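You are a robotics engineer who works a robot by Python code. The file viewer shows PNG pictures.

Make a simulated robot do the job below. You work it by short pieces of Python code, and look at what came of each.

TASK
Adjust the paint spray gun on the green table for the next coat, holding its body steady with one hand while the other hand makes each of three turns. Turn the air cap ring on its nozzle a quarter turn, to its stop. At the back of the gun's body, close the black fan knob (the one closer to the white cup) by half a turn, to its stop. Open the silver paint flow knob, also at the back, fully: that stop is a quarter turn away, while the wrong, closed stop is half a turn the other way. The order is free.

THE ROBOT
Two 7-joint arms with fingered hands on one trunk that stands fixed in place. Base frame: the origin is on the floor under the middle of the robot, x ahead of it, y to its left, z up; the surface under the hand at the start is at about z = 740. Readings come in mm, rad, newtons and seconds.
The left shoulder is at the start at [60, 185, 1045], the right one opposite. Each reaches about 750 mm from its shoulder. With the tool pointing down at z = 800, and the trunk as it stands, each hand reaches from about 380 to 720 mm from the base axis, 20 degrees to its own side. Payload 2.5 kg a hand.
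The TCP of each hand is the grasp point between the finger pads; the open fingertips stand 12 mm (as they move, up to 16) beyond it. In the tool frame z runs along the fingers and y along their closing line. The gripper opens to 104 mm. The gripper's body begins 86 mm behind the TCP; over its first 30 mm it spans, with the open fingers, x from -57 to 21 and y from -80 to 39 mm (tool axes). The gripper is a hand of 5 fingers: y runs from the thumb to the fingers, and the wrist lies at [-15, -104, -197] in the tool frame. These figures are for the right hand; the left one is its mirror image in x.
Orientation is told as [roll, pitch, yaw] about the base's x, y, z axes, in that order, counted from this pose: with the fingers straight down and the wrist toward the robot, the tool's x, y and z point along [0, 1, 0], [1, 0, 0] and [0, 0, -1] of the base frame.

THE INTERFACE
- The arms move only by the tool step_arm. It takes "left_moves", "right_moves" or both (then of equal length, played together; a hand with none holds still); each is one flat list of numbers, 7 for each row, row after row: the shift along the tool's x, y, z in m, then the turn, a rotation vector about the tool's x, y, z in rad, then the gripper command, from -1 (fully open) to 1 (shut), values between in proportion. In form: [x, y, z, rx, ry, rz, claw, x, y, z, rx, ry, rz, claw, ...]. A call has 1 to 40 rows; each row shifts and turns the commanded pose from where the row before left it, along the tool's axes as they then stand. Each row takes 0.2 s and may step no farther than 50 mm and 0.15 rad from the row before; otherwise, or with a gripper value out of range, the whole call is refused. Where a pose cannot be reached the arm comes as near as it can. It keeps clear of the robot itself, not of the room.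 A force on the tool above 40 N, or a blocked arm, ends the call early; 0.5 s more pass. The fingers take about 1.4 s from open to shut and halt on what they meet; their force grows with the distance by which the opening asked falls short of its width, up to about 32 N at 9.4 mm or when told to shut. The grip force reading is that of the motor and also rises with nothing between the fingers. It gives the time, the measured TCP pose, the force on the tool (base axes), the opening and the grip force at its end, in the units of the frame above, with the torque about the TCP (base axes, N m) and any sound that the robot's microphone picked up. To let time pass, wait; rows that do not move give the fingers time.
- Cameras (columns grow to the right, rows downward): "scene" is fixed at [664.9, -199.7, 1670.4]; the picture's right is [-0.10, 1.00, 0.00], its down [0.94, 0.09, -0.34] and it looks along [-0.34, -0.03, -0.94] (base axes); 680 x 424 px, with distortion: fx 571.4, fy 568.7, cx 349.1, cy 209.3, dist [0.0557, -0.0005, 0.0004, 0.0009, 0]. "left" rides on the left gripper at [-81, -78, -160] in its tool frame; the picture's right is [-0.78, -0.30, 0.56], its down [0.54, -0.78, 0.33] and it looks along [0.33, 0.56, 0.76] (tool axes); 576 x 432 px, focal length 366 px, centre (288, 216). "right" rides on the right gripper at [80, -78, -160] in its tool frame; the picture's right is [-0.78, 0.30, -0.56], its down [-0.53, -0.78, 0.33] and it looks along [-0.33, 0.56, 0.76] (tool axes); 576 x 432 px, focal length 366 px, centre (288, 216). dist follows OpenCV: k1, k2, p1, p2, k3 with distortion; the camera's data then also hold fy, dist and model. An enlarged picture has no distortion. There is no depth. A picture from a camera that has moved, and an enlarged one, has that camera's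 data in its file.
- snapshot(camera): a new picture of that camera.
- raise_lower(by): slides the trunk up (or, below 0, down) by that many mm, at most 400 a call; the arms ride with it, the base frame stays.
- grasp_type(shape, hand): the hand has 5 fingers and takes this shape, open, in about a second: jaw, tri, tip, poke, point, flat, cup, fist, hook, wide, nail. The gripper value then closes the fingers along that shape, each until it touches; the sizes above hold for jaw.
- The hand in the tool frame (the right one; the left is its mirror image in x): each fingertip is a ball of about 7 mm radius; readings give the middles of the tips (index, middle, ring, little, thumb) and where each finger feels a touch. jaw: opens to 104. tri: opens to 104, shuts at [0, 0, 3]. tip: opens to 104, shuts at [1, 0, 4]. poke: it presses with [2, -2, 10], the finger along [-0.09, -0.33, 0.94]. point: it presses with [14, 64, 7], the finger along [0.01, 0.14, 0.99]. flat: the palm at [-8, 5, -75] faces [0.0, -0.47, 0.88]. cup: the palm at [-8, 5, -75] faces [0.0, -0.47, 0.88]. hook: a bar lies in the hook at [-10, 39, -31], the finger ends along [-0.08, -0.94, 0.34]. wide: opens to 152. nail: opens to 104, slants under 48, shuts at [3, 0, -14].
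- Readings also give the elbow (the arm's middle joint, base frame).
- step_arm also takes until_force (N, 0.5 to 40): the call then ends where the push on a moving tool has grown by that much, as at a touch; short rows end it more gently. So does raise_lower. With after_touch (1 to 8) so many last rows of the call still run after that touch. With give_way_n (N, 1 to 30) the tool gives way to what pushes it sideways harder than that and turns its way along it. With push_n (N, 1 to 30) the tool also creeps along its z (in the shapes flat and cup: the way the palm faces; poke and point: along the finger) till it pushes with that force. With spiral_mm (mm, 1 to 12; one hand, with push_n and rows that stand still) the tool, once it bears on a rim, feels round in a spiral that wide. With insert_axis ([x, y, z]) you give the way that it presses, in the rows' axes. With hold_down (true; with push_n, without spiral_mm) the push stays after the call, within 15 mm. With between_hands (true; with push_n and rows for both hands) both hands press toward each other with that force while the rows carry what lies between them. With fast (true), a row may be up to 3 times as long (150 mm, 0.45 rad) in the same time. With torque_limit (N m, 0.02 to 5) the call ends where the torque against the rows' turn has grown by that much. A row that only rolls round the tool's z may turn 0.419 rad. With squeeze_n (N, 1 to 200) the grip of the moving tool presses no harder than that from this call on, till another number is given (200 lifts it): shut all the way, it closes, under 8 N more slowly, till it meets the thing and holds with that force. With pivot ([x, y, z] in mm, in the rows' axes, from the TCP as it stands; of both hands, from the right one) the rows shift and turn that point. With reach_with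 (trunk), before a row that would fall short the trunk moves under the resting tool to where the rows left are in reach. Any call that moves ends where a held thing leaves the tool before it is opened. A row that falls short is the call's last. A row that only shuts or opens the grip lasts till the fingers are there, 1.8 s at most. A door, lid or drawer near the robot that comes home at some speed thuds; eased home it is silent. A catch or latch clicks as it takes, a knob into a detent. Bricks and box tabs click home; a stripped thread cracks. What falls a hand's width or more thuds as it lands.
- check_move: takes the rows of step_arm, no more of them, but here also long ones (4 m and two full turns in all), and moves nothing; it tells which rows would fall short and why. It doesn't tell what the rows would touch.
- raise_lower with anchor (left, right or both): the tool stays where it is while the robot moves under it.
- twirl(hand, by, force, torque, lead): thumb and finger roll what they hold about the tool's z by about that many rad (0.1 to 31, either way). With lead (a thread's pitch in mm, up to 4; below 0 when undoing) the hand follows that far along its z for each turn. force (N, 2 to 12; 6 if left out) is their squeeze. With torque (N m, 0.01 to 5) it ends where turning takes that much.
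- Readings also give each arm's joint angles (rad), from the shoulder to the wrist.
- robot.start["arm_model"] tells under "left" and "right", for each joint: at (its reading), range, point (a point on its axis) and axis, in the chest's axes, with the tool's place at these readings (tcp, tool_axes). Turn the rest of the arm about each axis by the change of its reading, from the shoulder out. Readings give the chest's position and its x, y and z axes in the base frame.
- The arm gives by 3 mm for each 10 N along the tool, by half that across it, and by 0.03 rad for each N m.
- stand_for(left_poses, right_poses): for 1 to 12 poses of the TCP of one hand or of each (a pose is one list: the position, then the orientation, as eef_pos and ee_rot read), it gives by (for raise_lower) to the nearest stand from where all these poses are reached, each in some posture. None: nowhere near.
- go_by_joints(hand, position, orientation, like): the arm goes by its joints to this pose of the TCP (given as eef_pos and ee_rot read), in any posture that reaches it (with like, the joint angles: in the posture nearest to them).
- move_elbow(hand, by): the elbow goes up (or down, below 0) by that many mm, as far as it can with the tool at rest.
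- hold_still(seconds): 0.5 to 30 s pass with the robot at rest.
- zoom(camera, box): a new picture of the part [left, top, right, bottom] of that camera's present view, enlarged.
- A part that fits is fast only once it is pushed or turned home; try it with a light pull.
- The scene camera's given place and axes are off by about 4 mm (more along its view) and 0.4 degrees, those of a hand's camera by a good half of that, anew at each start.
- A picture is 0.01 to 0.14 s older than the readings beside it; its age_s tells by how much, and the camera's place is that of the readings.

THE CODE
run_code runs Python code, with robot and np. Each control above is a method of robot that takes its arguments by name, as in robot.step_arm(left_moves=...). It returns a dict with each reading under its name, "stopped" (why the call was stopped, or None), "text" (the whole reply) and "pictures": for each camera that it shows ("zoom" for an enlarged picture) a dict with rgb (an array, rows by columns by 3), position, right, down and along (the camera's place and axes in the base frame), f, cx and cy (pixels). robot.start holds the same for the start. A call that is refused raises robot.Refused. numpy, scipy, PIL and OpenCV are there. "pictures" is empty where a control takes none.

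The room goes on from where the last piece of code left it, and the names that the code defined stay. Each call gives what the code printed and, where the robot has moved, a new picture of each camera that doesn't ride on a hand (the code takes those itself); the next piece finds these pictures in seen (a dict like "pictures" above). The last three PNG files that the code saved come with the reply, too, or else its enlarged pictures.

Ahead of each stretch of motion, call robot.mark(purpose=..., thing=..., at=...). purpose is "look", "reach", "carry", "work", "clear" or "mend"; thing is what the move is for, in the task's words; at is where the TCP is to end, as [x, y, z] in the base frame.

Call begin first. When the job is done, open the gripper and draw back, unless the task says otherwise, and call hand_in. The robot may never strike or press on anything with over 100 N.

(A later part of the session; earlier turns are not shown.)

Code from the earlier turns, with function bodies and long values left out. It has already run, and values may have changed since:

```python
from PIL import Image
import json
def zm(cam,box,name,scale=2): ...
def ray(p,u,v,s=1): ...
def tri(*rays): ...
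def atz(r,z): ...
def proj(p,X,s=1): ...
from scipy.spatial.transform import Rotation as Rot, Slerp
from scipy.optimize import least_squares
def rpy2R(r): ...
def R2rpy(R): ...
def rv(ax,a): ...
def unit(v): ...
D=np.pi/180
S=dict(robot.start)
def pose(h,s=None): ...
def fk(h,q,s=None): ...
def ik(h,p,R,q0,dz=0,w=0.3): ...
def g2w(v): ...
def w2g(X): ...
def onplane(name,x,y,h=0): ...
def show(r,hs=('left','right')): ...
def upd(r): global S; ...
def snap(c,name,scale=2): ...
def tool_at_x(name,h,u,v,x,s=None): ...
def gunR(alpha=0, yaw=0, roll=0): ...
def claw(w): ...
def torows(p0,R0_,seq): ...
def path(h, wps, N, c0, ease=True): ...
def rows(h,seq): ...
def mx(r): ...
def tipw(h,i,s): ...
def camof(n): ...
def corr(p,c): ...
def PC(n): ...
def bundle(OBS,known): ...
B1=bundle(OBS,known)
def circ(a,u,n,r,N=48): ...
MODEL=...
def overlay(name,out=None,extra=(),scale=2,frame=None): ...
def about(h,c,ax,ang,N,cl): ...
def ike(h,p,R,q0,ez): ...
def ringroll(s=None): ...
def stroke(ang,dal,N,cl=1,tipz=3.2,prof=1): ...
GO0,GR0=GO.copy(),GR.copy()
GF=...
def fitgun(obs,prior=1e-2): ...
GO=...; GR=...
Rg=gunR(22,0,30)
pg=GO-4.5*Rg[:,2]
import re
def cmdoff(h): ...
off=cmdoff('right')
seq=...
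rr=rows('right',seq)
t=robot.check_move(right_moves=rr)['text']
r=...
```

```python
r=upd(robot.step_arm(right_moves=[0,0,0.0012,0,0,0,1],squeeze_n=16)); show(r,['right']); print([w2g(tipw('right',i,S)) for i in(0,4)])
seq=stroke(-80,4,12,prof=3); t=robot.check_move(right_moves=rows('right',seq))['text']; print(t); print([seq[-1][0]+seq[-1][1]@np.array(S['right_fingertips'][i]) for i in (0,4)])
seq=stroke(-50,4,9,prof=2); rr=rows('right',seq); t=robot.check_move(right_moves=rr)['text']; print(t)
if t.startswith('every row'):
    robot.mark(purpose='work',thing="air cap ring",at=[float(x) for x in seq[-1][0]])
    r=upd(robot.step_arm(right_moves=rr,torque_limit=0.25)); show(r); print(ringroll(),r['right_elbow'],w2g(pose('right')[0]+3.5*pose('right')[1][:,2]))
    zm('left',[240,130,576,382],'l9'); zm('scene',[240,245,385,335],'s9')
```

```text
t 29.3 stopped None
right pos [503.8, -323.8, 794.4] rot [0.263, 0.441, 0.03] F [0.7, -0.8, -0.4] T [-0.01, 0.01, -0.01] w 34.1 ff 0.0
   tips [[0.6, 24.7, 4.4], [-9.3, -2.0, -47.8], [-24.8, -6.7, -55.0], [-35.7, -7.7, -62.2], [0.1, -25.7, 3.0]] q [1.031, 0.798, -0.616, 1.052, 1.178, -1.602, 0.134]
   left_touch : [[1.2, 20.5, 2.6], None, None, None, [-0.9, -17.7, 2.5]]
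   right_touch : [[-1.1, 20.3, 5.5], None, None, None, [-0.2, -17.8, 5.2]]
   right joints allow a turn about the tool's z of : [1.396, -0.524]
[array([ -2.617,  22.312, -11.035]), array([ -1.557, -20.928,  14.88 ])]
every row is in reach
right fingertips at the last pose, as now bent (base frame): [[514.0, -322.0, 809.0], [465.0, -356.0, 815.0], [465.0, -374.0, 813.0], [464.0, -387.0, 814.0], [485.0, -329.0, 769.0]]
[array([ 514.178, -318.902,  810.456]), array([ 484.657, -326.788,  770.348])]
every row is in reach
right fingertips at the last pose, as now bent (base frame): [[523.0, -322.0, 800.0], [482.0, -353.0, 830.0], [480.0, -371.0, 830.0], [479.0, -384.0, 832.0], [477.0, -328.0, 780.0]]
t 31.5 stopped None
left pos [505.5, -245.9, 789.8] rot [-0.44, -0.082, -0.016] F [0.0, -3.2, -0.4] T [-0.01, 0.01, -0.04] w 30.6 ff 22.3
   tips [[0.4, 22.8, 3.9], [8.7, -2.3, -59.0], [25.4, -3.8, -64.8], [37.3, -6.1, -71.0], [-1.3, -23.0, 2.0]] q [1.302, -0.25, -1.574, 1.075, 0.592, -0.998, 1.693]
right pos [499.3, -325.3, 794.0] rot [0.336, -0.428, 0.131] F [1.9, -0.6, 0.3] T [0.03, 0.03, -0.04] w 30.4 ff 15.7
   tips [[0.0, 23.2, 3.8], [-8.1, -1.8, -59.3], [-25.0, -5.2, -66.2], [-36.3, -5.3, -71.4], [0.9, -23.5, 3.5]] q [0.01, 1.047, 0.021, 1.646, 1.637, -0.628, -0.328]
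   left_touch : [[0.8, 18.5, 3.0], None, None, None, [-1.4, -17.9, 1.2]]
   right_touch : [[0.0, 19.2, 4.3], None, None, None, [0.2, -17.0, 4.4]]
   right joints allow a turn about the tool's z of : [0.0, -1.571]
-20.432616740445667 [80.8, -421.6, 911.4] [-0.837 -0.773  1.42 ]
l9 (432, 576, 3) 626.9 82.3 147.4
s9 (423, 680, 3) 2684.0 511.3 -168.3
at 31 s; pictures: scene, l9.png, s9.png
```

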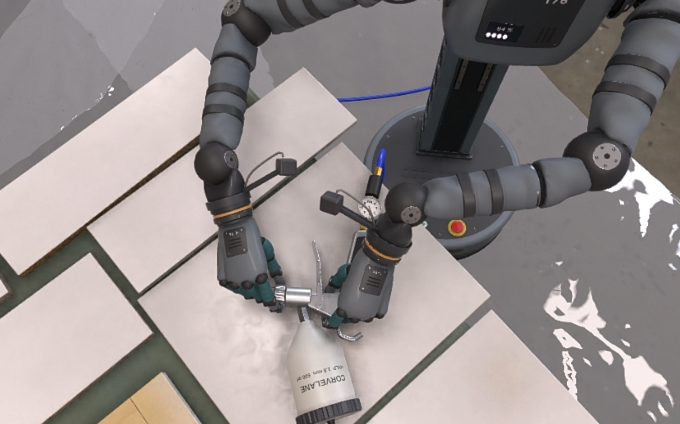

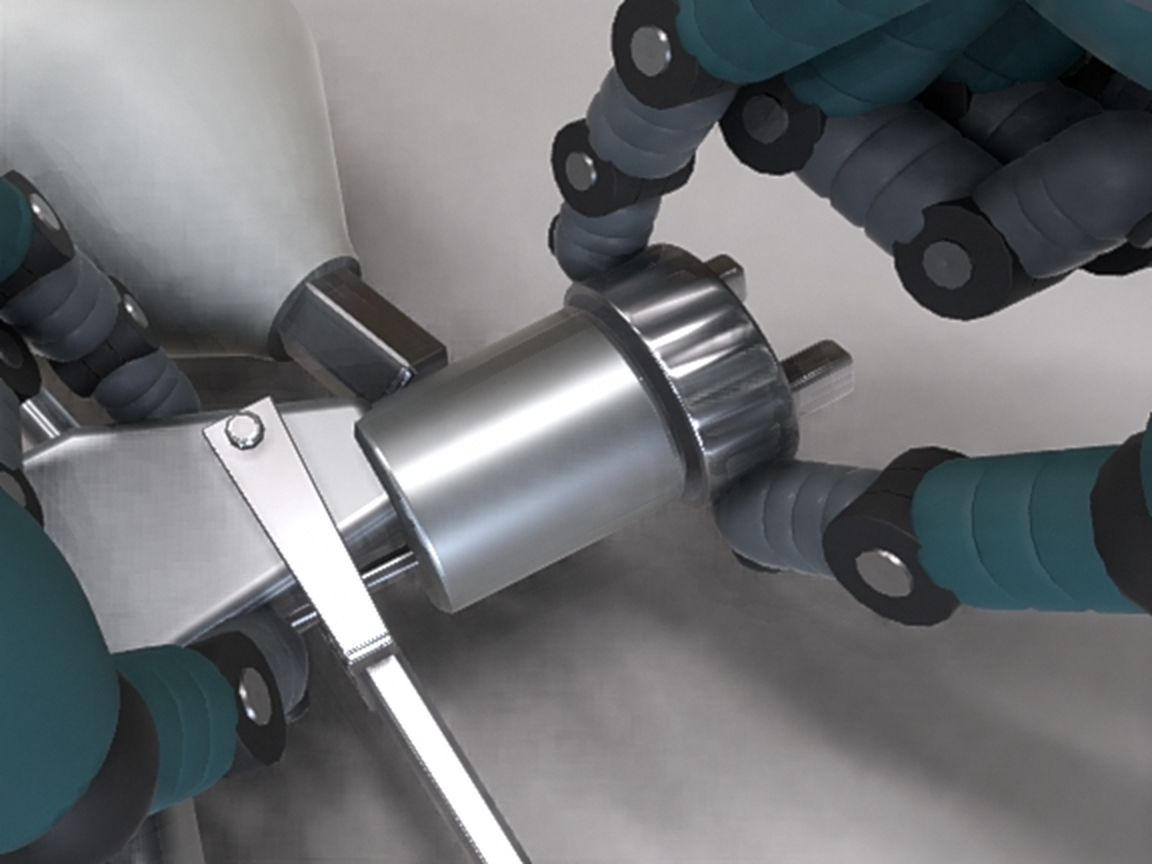

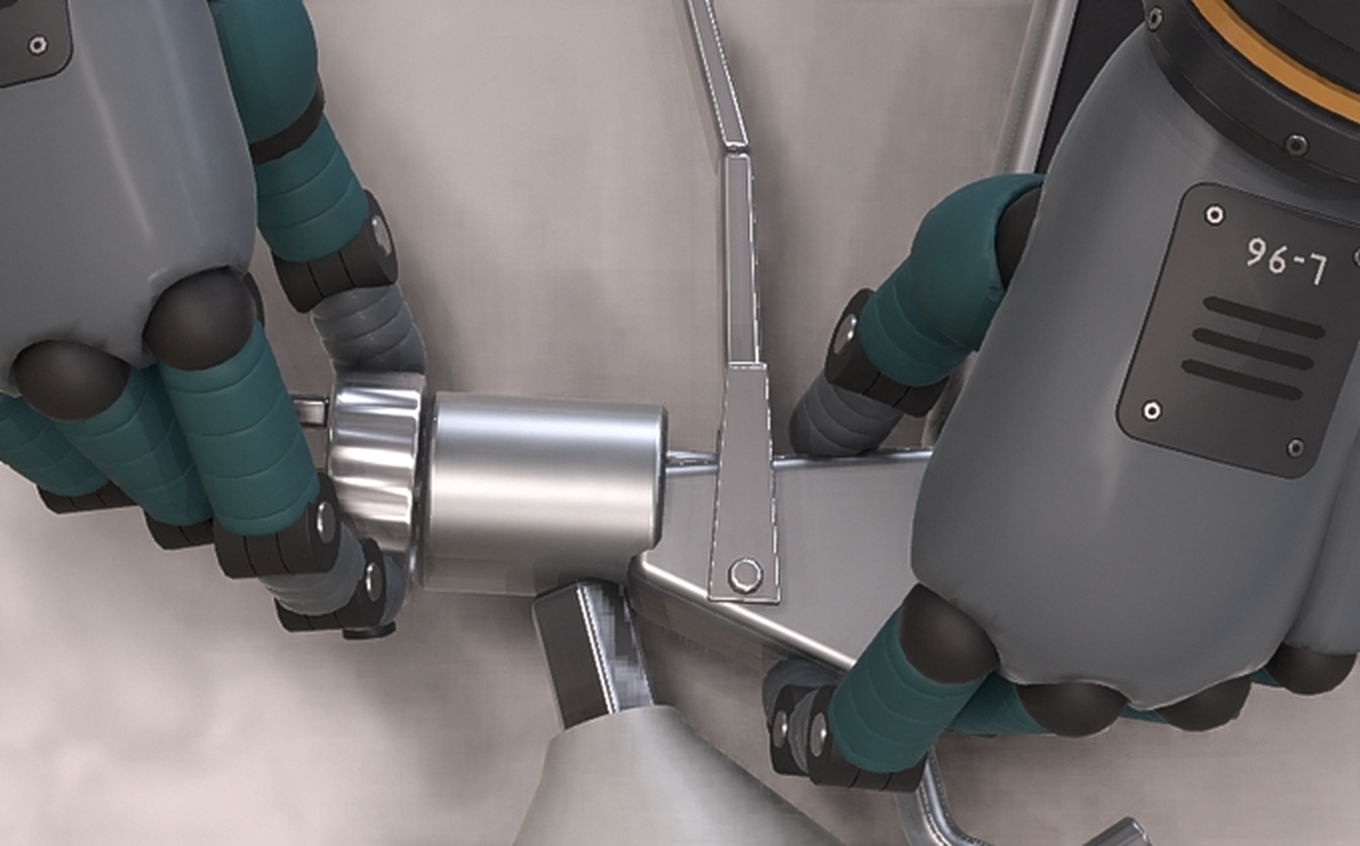

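```python
seq=stroke(-30,0,8); rr=rows('right',seq); t=robot.check_move(right_moves=rr)['text']; print(t)
if t.startswith('every row'):
    r=upd(robot.step_arm(right_moves=rr,torque_limit=0.18)); show(r); print(ringroll(),r['right_elbow'],w2g(pose('right')[0]+3.5*pose('right')[1][:,2]))
    zm('left',[240,130,576,382],'l10'); zm('right',[100,130,436,382],'r10'); zm('scene',[240,245,385,335],'s10')
```

```text
every row is in reach
right fingertips at the last pose, as now bent (base frame): [[513.0, -322.0, 808.0], [458.0, -360.0, 822.0], [459.0, -378.0, 821.0], [460.0, -391.0, 822.0], [486.0, -328.0, 771.0]]
t 33.4 stopped stopped in row 8 (right hand): the torque grew by the amount asked; the commanded pose is now the measured one
left pos [506.6, -246.6, 789.6] rot [-0.44, -0.084, -0.016] F [0.2, -2.0, -0.5] T [0.0, -0.02, -0.02] w 29.9 ff 22.1
   tips [[0.4, 22.8, 3.9], [8.7, -2.3, -59.0], [25.4, -3.8, -64.8], [37.3, -6.1, -71.0], [-0.6, -22.9, 3.4]] q [1.302, -0.257, -1.574, 1.063, 0.592, -0.997, 1.691]
right pos [496.0, -326.1, 791.5] rot [0.287, -0.836, 0.203] F [-2.3, -0.4, 1.2] T [0.03, -0.05, -0.03] w 30.5 ff 15.7
   tips [[0.0, 23.2, 3.8], [-8.1, -1.8, -59.3], [-25.0, -5.2, -66.2], [-36.3, -5.3, -71.4], [2.5, -22.5, 3.0]] q [-0.07, 0.627, 0.344, 1.539, 1.972, -0.747, -1.155]
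   left_touch : [[1.7, 19.3, 3.2], None, None, None, [0.2, -18.1, 1.9]]
   right_touch : [[-0.3, 19.1, 4.8], None, None, None, [0.9, -18.0, 4.5]]
   right joints allow a turn about the tool's z of : [0.349, -2.269]
   stopped in row 8 (right hand) : the torque grew by the amount asked; the commanded pose is now the measured one
-44.03648394182723 [66.3, -348.3, 831.5] [-0.561 -3.213 -0.188]
l10 (432, 576, 3) 626.9 82.3 147.4
r10 (432, 576, 3) 626.9 322.3 147.4
s10 (423, 680, 3) 2684.0 511.3 -168.3
at 33 s; pictures: scene, l10.png, r10.png, s10.png
```

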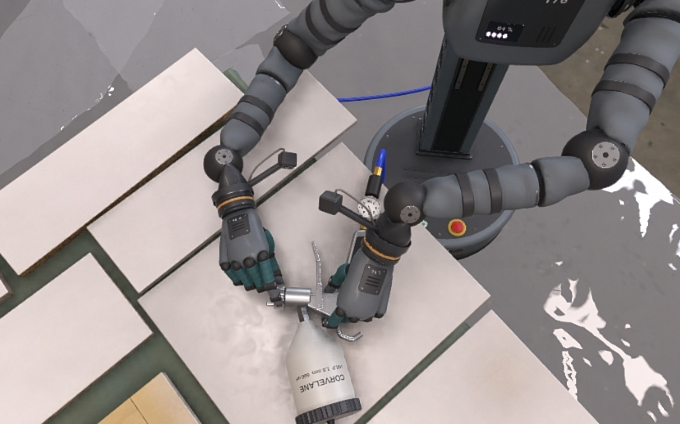

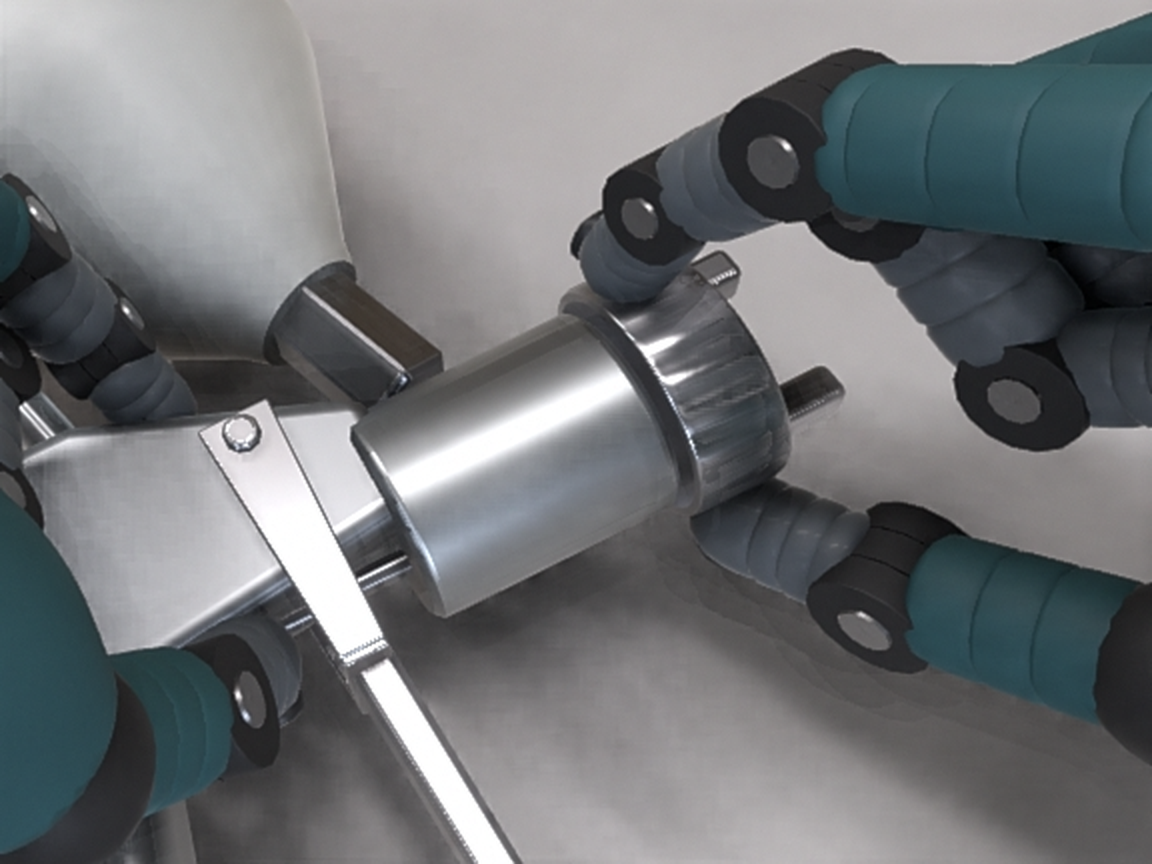

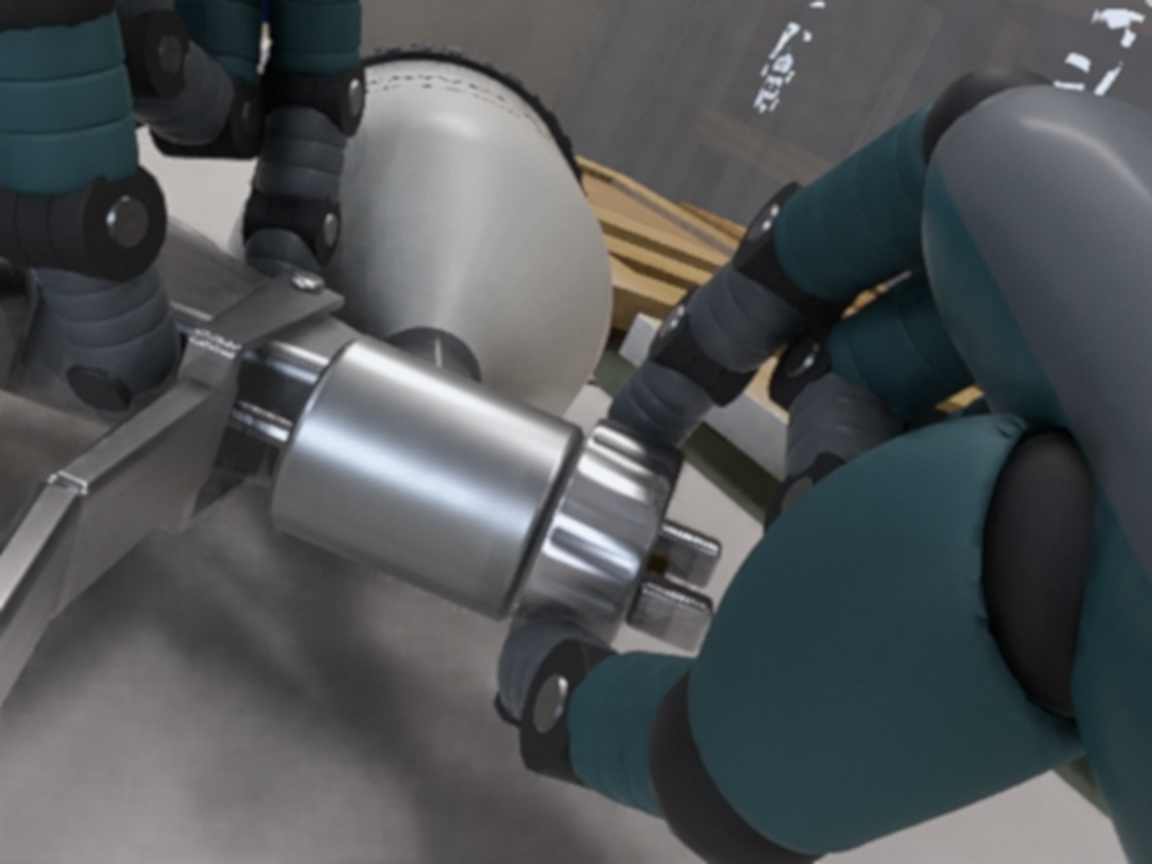

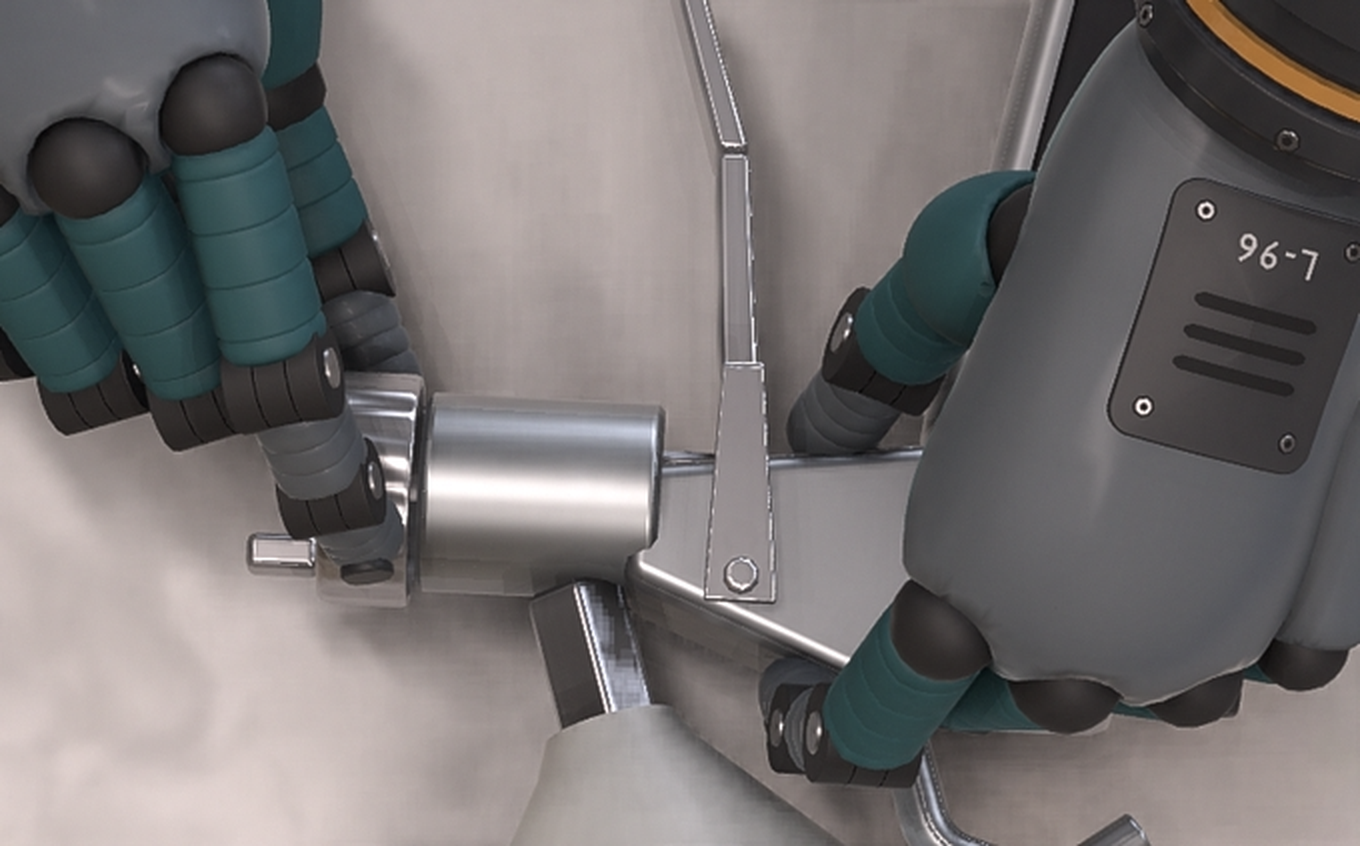

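```python
GO,GR=fitgun([('pivot','s10',741,574),('pivot','l10',240,432),('pivot','r10',306,282),('yoke1','s10',705,600),('yoke2','s10',775,601),('yoke1','l10',267,401),('yoke2','l10',201,432),('yoke1','r10',343,298),
 ('tkink','s10',735,150),('tkink','r10',68,482),('body_top_kink','l10',74,434)])
def horns(th):
    out=[]
    for sg in(1,-1):
        def v(a,rr,w): return [a,-sg*rr*np.sin(th*D)+w*np.cos(th*D),sg*rr*np.cos(th*D)+w*np.sin(th*D)]
        out.append(np.array([v(19,9.5,-4),v(19,15,-4),v(19,15,4),v(19,9.5,4),v(19,9.5,-4)]))
        for rr_ in(9.5,15):
            for w in(-4,4): out.append(np.array([v(7.5,rr_,w),v(19,rr_,w)]))
    return out
M0=list(MODEL); MODEL=M0+horns(90)
def crop(name,box,k=3):
    im=Image.open(name+'.png').crop(box); return im.resize((im.width*k,im.height*k),Image.LANCZOS)
overlay('l10');overlay('r10')
W=Image.new('RGB',(1500,750)); W.paste(crop('l10_o',(640,210,890,460)),(0,0)); W.paste(crop('r10_o',(530,450,780,700)),(750,0)); W.save('hornchk.png')
MODEL=M0+horns(0); f0=lambda v:GO0+GR0@np.array(v,float)
overlay('l2a',frame=f0);overlay('r2a',frame=f0)
W=Image.new('RGB',(1500,750)); W.paste(crop('l2a_o',(640,280,890,530)),(0,0)); W.paste(crop('r2a_o',(700,470,950,720)),(750,0)); W.save('hornchk0.png')
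import os
for n_ in('l10_o','r10_o','l2a_o','r2a_o'): os.remove(n_+'.png')
MODEL=M0+horns(90)
```

```text
shift [-0.561 -0.33  -3.73 ] turn deg [ 1.741  0.316 -0.261] res [0.56  0.308 0.542 0.612 0.829 0.577 0.604 0.332 0.406 0.8   1.012]
at 33 s; pictures: hornchk.png, hornchk0.png
```

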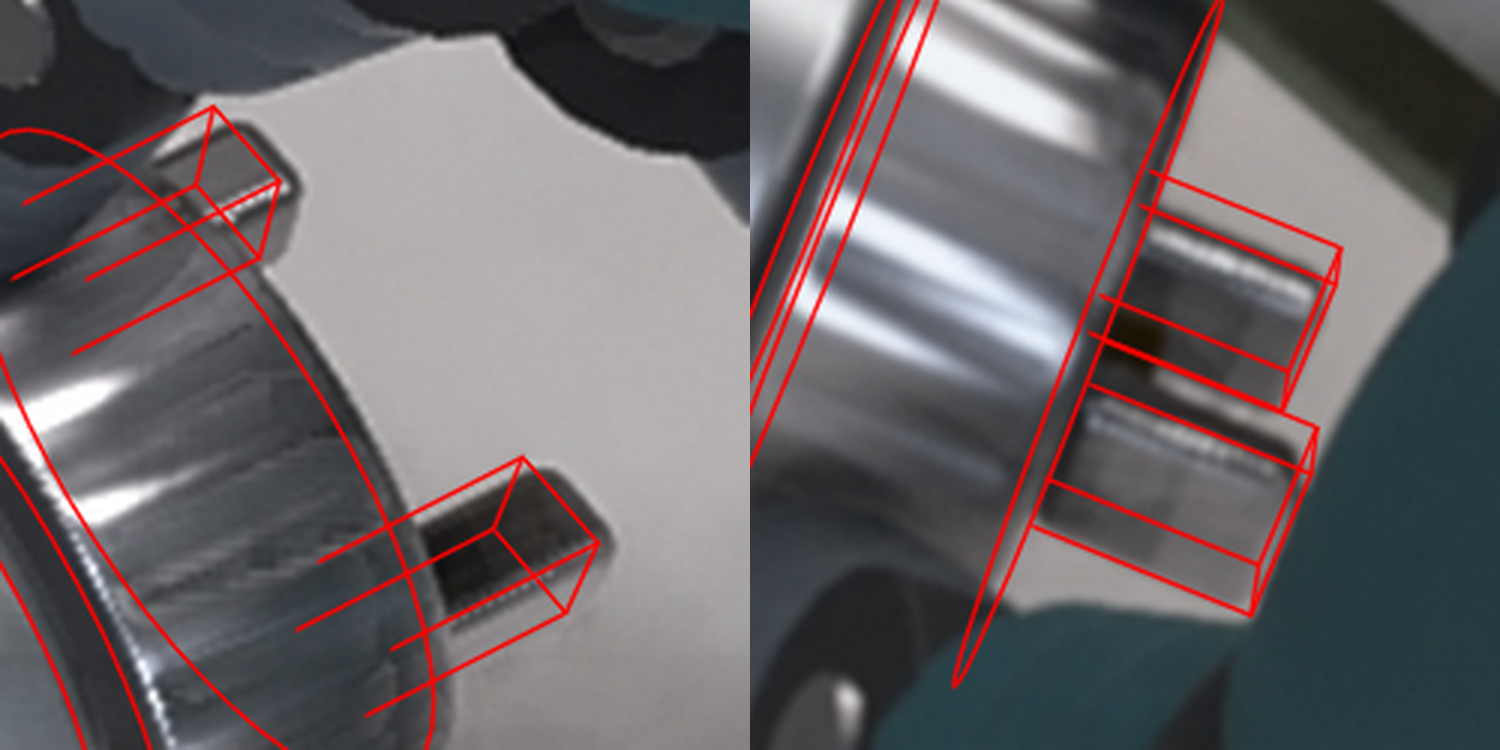

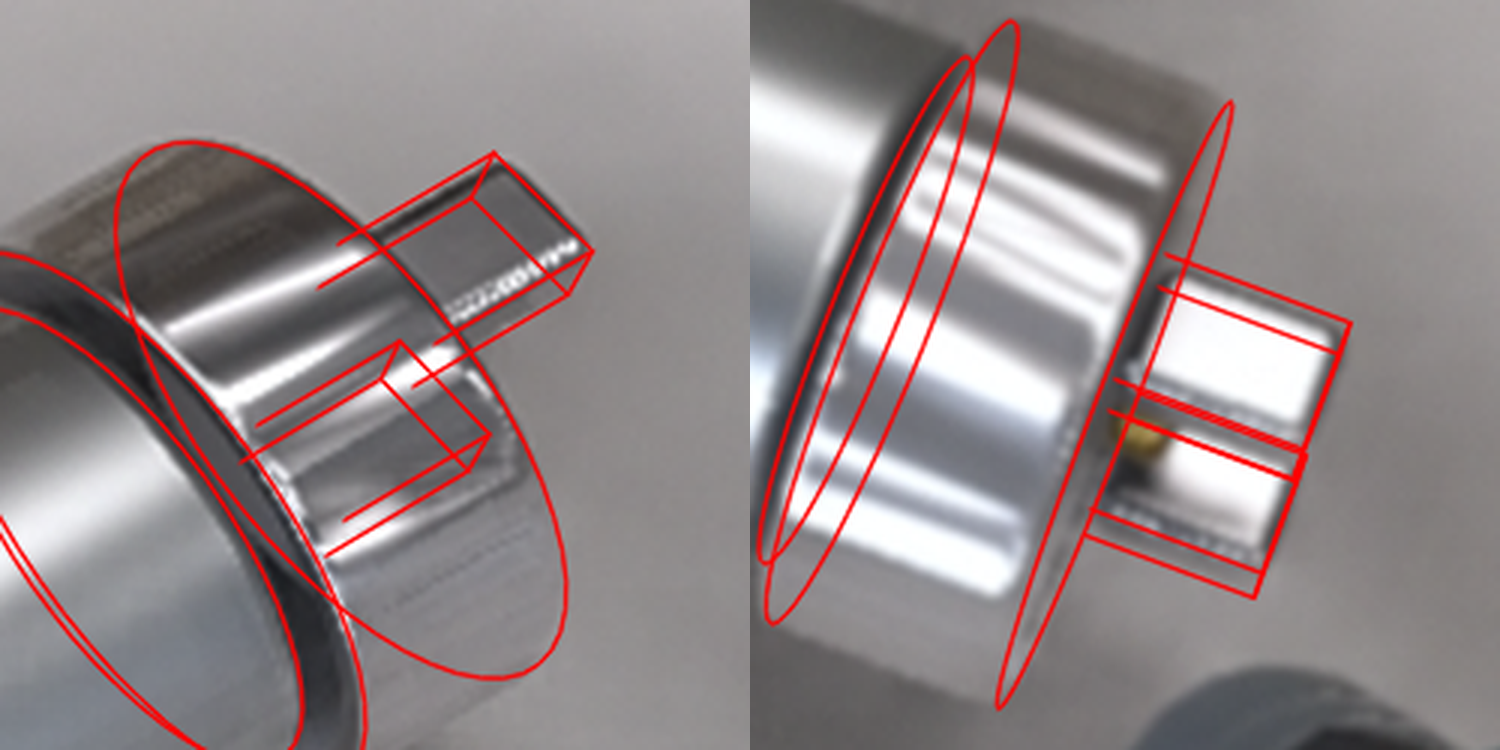

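```python
seq=stroke(-6,0,3); seq+= [seq[-1]]*2; rr=rows('right',seq); t=robot.check_move(right_moves=rr)['text']; print(t)
if t.startswith('every row'):
    r=upd(robot.step_arm(right_moves=rr,torque_limit=0.35)); show(r); print(ringroll(),r['right_elbow'])
    zm('left',[240,130,576,382],'l11'); zm('right',[100,130,436,382],'r11')
    W=Image.new('RGB',(1500,1500))
    for i,(a_,b_) in enumerate((('l10','r10'),('l11','r11'))):
        W.paste(crop(a_,(640,210,890,460)),(0,750*i)); W.paste(crop(b_,(530,450,780,700)),(750,750*i))
    W.resize((1100,1100)).save('cmp.png')
```

```text
every row is in reach
right fingertips at the last pose, as now bent (base frame): [[513.0, -322.0, 806.0], [458.0, -360.0, 821.0], [458.0, -378.0, 820.0], [460.0, -391.0, 821.0], [485.0, -327.0, 770.0]]
t 35.0 stopped None
left pos [506.6, -246.5, 789.6] rot [-0.44, -0.084, -0.016] F [0.4, -4.1, -0.9] T [0.0, -0.02, 0.03] w 29.9 ff 21.9
   tips [[0.4, 22.8, 3.9], [8.7, -2.3, -59.0], [25.4, -3.8, -64.8], [37.3, -6.1, -71.0], [-0.6, -21.5, 2.9]] q [1.3, -0.257, -1.574, 1.063, 0.59, -0.997, 1.691]
right pos [496.2, -326.2, 790.1] rot [0.265, -0.936, 0.226] F [-3.2, -0.8, 1.0] T [0.01, 0.17, -0.03] w 31.2 ff 15.9
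   tips [[0.0, 23.2, 3.8], [-8.1, -1.8, -59.3], [-25.0, -4.0, -64.5], [-36.3, -5.3, -71.4], [2.3, -21.5, 3.3]] q [-0.044, 0.531, 0.403, 1.482, 2.04, -0.829, -1.337]
   left_mean force : [0.8, -2.93, -1.06]
   left_touch : [[1.2, 19.5, 2.8], None, None, None, [0.3, -18.0, 2.2]]
   right_mean force : [-3.01, -0.57, 1.91]
   right_touch : [[-0.8, 18.9, 4.1], None, None, None, [1.1, -18.3, 4.8]]
   right joints allow a turn about the tool's z of : [0.524, -2.269]
-50.016576220320076 [68.1, -327.3, 816.6]
l11 (432, 576, 3) 626.9 82.3 147.4
r11 (432, 576, 3) 626.9 322.3 147.4
at 35 s; pictures: scene, l11.png, r11.png, cmp.png
```

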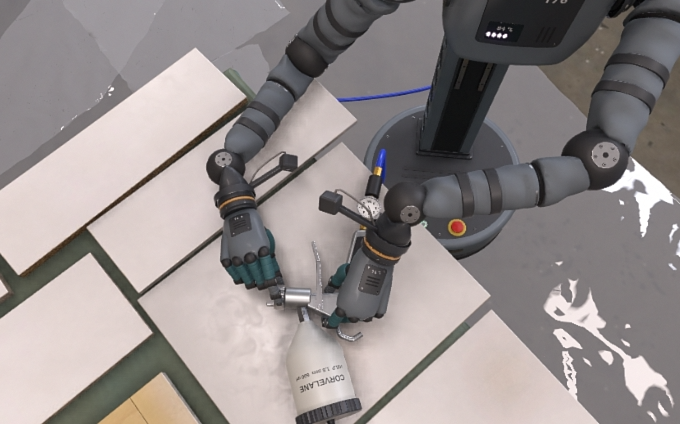

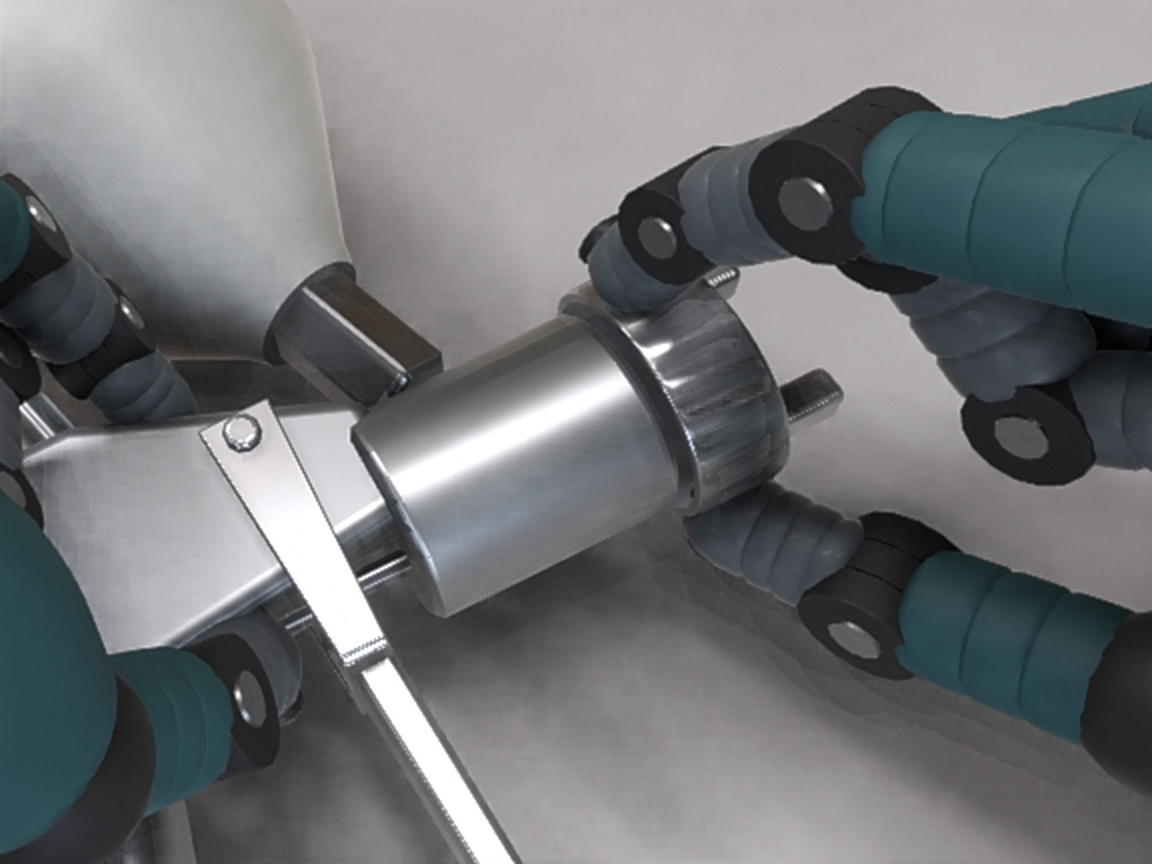

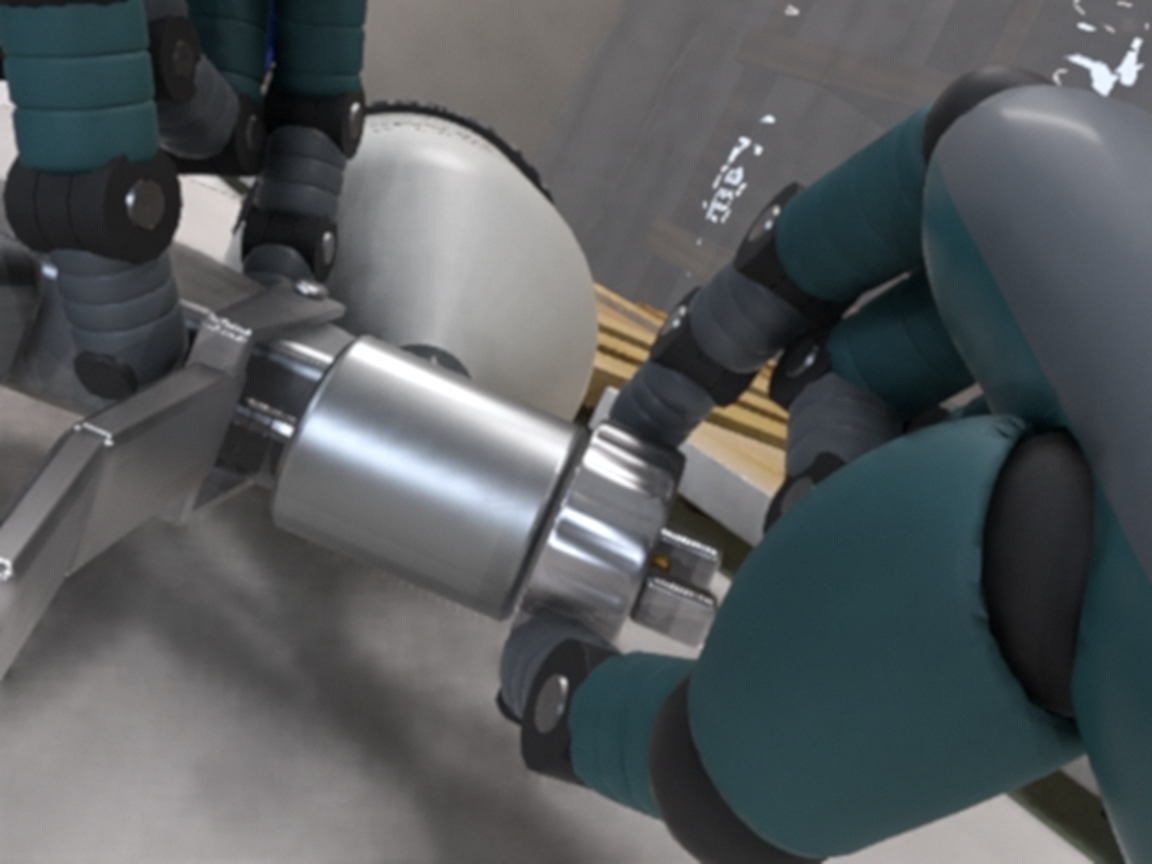

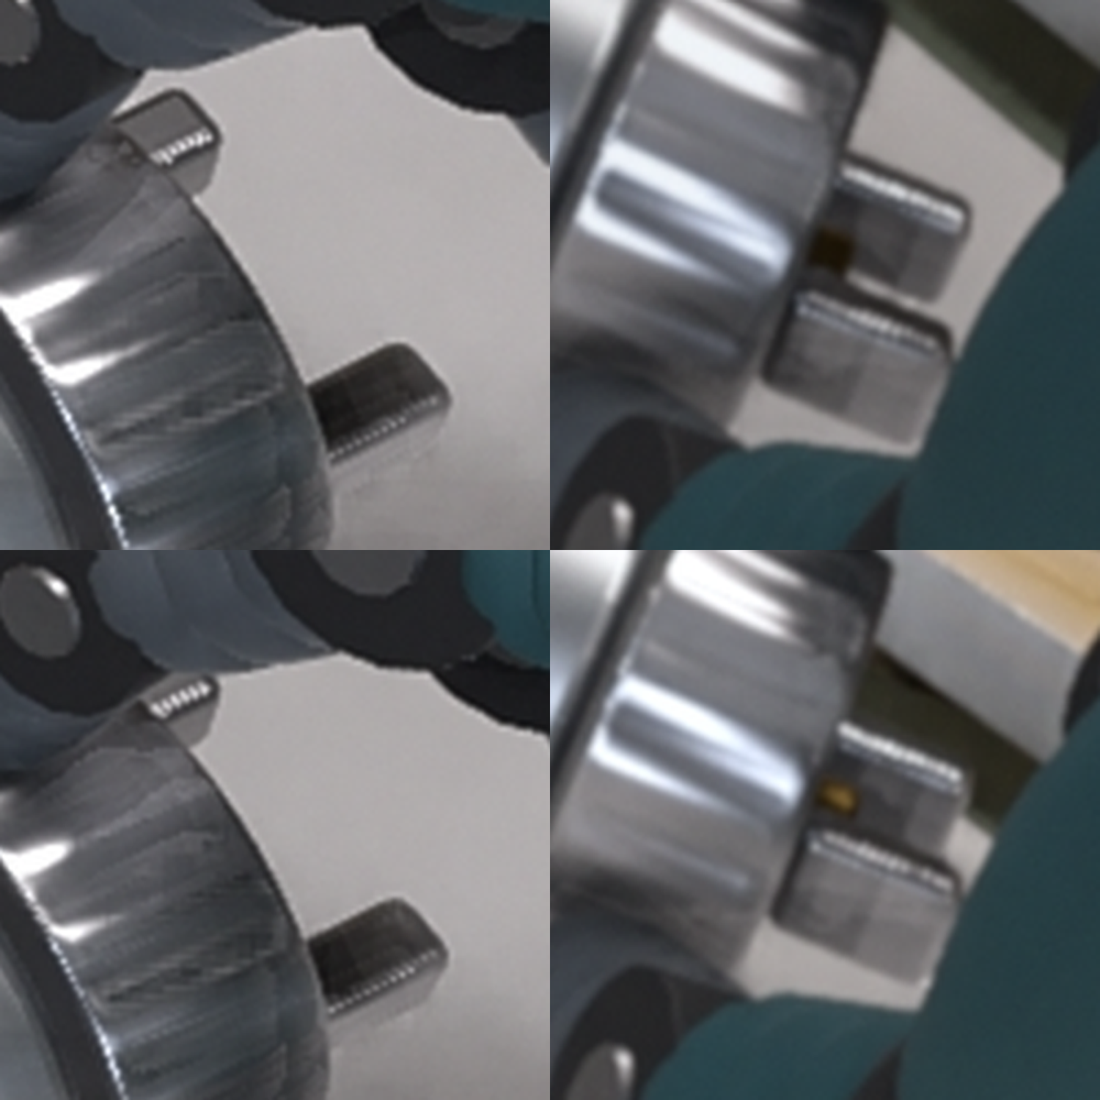

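```python
p9=np.array([499.3,-325.3,794.0]);R9=rpy2R([0.336,-0.428,0.131])
for lab,(a_,b_) in {'idx PIP':((650,50),(323,523)),'idx DIP':((581,170),(371,579)),'thumb IP':((884,573),(381,235))}.items():
    X,e=tri(ray(PC('l9'),*a_,2),ray(PC('s9'),*b_,2)); print(lab,R9.T@(X-p9),e)
for lab,(u_,v_,x_) in {'mid PIP':(765,118,-2),'mid DIP':(948,264,-1)}.items():
    o,d=ray(PC('l9'),u_,v_,2); o=R9.T@(o-p9); d=R9.T@d; print(lab,o+d*(x_-o[0])/d[0])
# knob approach frame for left hand: z along +a, y along -n (thumb on top), in gun frame
TK=np.array([[0,-1,0],[0,0,-1],[1,0,0.]]).T
print(np.linalg.det(TK))
def knobR(Gr,beta=0,gam=0,roll=0):
    # beta: fingers point further down; gam: wrist swung toward the robot; roll: about knob axis, >0 clockwise seen from behind
    return Gr@rv([1,0,0],roll*D)@rv([0,0,1],gam*D)@rv([0,1,0],beta*D)@TK
def tilted(t,lift=0,pitch=0):
    c=np.array([505,-241,775.]); ax=unit([277,-63,28]); Q=rv(ax,t*D); return c+Q@(GO0-c)+[0,0,lift],Q@GR0
for t_ in(0,14):
    o_,Gr=tilted(t_); kb=o_+Gr@[-139,25,0]; ks=o_+Gr@[-147,0,0]; print('tilt',t_,'ring',o_,'black',kb,'silver',ks,'a',Gr[:,0])
rng=np.random.default_rng(0)
for gam in(0,20):
  for ro in(-30,0,30):
    Rk=knobR(Gr,8,gam,ro); sols=[]
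    for q0_ in([1.2,0,-1.2,1.2,0.5,-.5,3],[1.2,0,-1.2,1.2,-1,-.5,-2],[1.0,0,-1.0,1.2,-1,-.5,0],[1.0,0.2,-1.0,1.2,-2,.5,0],[1.0,0.2,-1.0,1.2,0,.5,-2]):
        q,e=ik('left',kb,Rk,np.array(q0_,float)); 
        if e<1: sols.append(q)
    print(gam,ro,Rk[:,2],kb+Rk@[15,-104,-197]); [print('    ',q,fk('left',q)[2][3]) for q in sols]
```

```text
idx PIP [ 11.483  36.454 -34.87 ] [0.7, 0.7]
idx DIP [  8.309  30.767 -10.781] [0.5, 0.5]
thumb IP [  8.981 -34.486 -17.382] [0.9, 0.9]
mid PIP [ -2.     22.504 -33.393]
mid DIP [ -1.     -4.457 -43.351]
1.0
tilt 0 ring [ 502.942 -324.731  787.971] black [ 516.341 -184.493  777.982] silver [ 490.862 -178.776  775.318] a [ 0.082 -0.993  0.086]
tilt 14 ring [ 504.809 -325.454  767.871] black [ 514.471 -186.595  791.761] silver [ 488.998 -180.855  789.082] a [ 0.108 -0.984 -0.144]
0 -30 [ 0.055 -0.961 -0.271] [529.758 -23.584 943.562]
     [ 1.215 -0.302 -0.683  0.354  1.245 -1.398  2.288] [303.045  91.775 970.771]
     [ 1.357 -0.235 -1.556  0.355 -0.981  1.238 -0.876] [311.627 101.753 990.364]
     [ 1.324 -0.238 -1.378  0.355 -1.172  1.268 -0.859] [310.38  101.269 985.544]
     [ 1.241 -0.276 -0.883  0.355 -1.691  1.361 -0.845] [305.418  95.599 974.029]
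     [ 1.415 -0.243 -1.868  0.355 -0.641  1.194 -0.919] [312.931 100.556 998.93 ]
0 0 [ 0.126 -0.952 -0.279] [462.206 -30.888 943.002]
     [ 1.086  0.009 -1.148  1.11   1.174 -1.066  2.519] [302.37  168.306 926.166]
     [ 1.448  0.047 -1.786  1.11  -1.387  0.683 -0.57 ] [ 327.548  177.218 1007.434]
     [ 1.148  0.033 -1.263  1.109 -1.872  0.999 -0.595] [308.74  173.966 939.528]
     [ 1.79  -0.166 -2.461  1.11  -0.172  0.371 -1.174] [ 320.742  126.974 1086.988]
0 30 [ 0.192 -0.949 -0.25 ] [403.454 -32.31  908.9  ]
     [ 1.127  0.142 -1.476  1.397  0.678 -0.748  2.804] [304.244 202.773 930.552]
     [ 1.825 -0.19  -2.52   1.397  0.131 -0.274 -1.795] [ 317.976  121.395 1095.286]
     [ 1.274  0.141 -1.68   1.396 -2.429  0.648 -0.153] [317.228 202.478 963.968]
     [ 1.114  0.141 -1.459  1.396 -2.468  0.755 -0.353] [302.97  202.472 927.813]
     [ 1.706 -0.057 -2.311  1.397  0.495 -0.335 -2.401] [ 327.54   153.842 1067.757]
20 -30 [ 0.361 -0.85  -0.383] [475.369 -48.658 962.918]
     [ 1.043 -0.154 -0.881  0.968  1.056 -1.338  2.992] [294.489 127.609 922.704]
     [ 1.457 -0.039 -1.724  0.967 -1.234  0.888 -0.106] [ 326.428  153.837 1011.167]
     [ 1.174 -0.074 -1.168  0.967 -1.807  1.188 -0.088] [309.669 145.723 948.608]
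     [ 1.769 -0.207 -2.402  0.968 -0.232  0.634 -0.507] [ 318.735  115.393 1081.817]
20 0 [ 0.453 -0.864 -0.218] [404.006 -51.832 931.356]
     [ 0.845 -0.038 -0.997  1.368  0.595 -1.143  2.992] [268.075 157.27  874.224]
     [ 1.148  0.077 -1.425  1.368  0.847 -0.915 -2.992] [307.575 185.212 936.351]
     [ 1.395  0.071 -1.764  1.368 -2.136  0.705  0.365] [325.39  183.712 993.841]
     [ 1.086  0.066 -1.341  1.368 -2.339  0.963  0.094] [301.241 182.422 922.878]
     [ 1.321  0.082 -1.662  1.368  0.961 -0.771 -2.841] [321.418 186.298 976.309]
20 30 [ 0.451 -0.892 -0.031] [357.499 -47.735 868.752]
     [ 0.685  0.039 -1.117  1.472  0.056 -0.826  2.992] [237.563 176.747 840.938]
     [ 1.213  0.101 -1.795  1.472  0.108 -0.777 -2.504] [311.457 191.987 946.029]
     [ 1.141  0.114 -1.702  1.472  0.104 -0.785 -2.613] [304.325 195.18  929.734]
at 35 s; pictures: none, as the robot has not moved
```

```python
GO,GR=GO0+np.array([-1.4,-0.3,0]),GR0.copy()
def cuproll(o_,Gr,phi):
    c=o_+Gr@[-60,97,0]; ax=Gr@unit([-0.293,0.956,0]); Q=rv(ax,phi*D); side=unit(np.cross(ax,[0,0,1]))
    return c+Q@(o_-c)+side*44*phi*D,Q@Gr
o1,Gr1=cuproll(GO,GR,15)
for lab,v in{'ring':[0,0,0],'black':[-139,25,0],'silver':[-147,0,0],'G1':[-78,11,5],'coupler':[-149,-203,0]}.items(): print(lab,g2w(v),o1+Gr1@v)
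print(Gr1)
kb=o1+Gr1@[-139,25,0]
for ro in(-25,0,30):
    Rk=knobR(Gr1,5,3,ro); q,e=ik('left',kb,Rk,np.array([1.1,0,-1.2,1.1,1.1,-1,2.5])); print(ro,q,round(e,1))
RG1=gunR(12,6,0); pG1=g2w([-77.5,11.3,5])-3.5*RG1[:,2]
q,e=ik('right',pG1,RG1,np.array([.4,.7,0,1.6,.9,-1.3,0])); print('R G1',q,e,fk('right',q)[2][3])
Q=Gr1@GR.T; q,e=ik('right',o1+Q@(pG1-GO),Q@RG1,q); print('R G1 lifted',q,e,fk('right',q)[2][3])
```

```text
ring [ 501.542 -325.031  787.971] [ 506.16  -335.384  780.428]
black [ 514.941 -184.793  777.982] [ 518.342 -196.529  803.168]
silver [ 489.462 -179.076  775.318] [ 492.717 -190.977  804.407]
G1 [ 505.623 -246.211  787.092] [ 510.042 -258.558  798.113]
coupler [ 287.741 -195.163  759.104] [ 290.4   -207.741  804.196]
[[ 0.091  0.996  0.012]
 [-0.982  0.092 -0.163]
 [-0.163  0.003  0.987]]
-25 [ 1.312 -0.352 -0.849  0.188  1.482 -1.349  2.299] 0.0
0 [ 1.116 -0.053 -1.096  0.986  1.275 -1.11   2.534] 0.0
30 [ 1.018  0.074 -1.231  1.318  0.807 -0.858  2.603] 0.0
R G1 [ 0.413  0.59  -0.093  1.857  0.616 -1.419  0.312] 0.0003678408482220829 [ 168.19  -334.45   845.682]
R G1 lifted [ 0.498  0.591  0.031  1.638  0.879 -1.475  0.223] 0.00024906632104939756 [ 184.009 -336.601  856.907]
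at 35 s; pictures: none, as the robot has not moved
```

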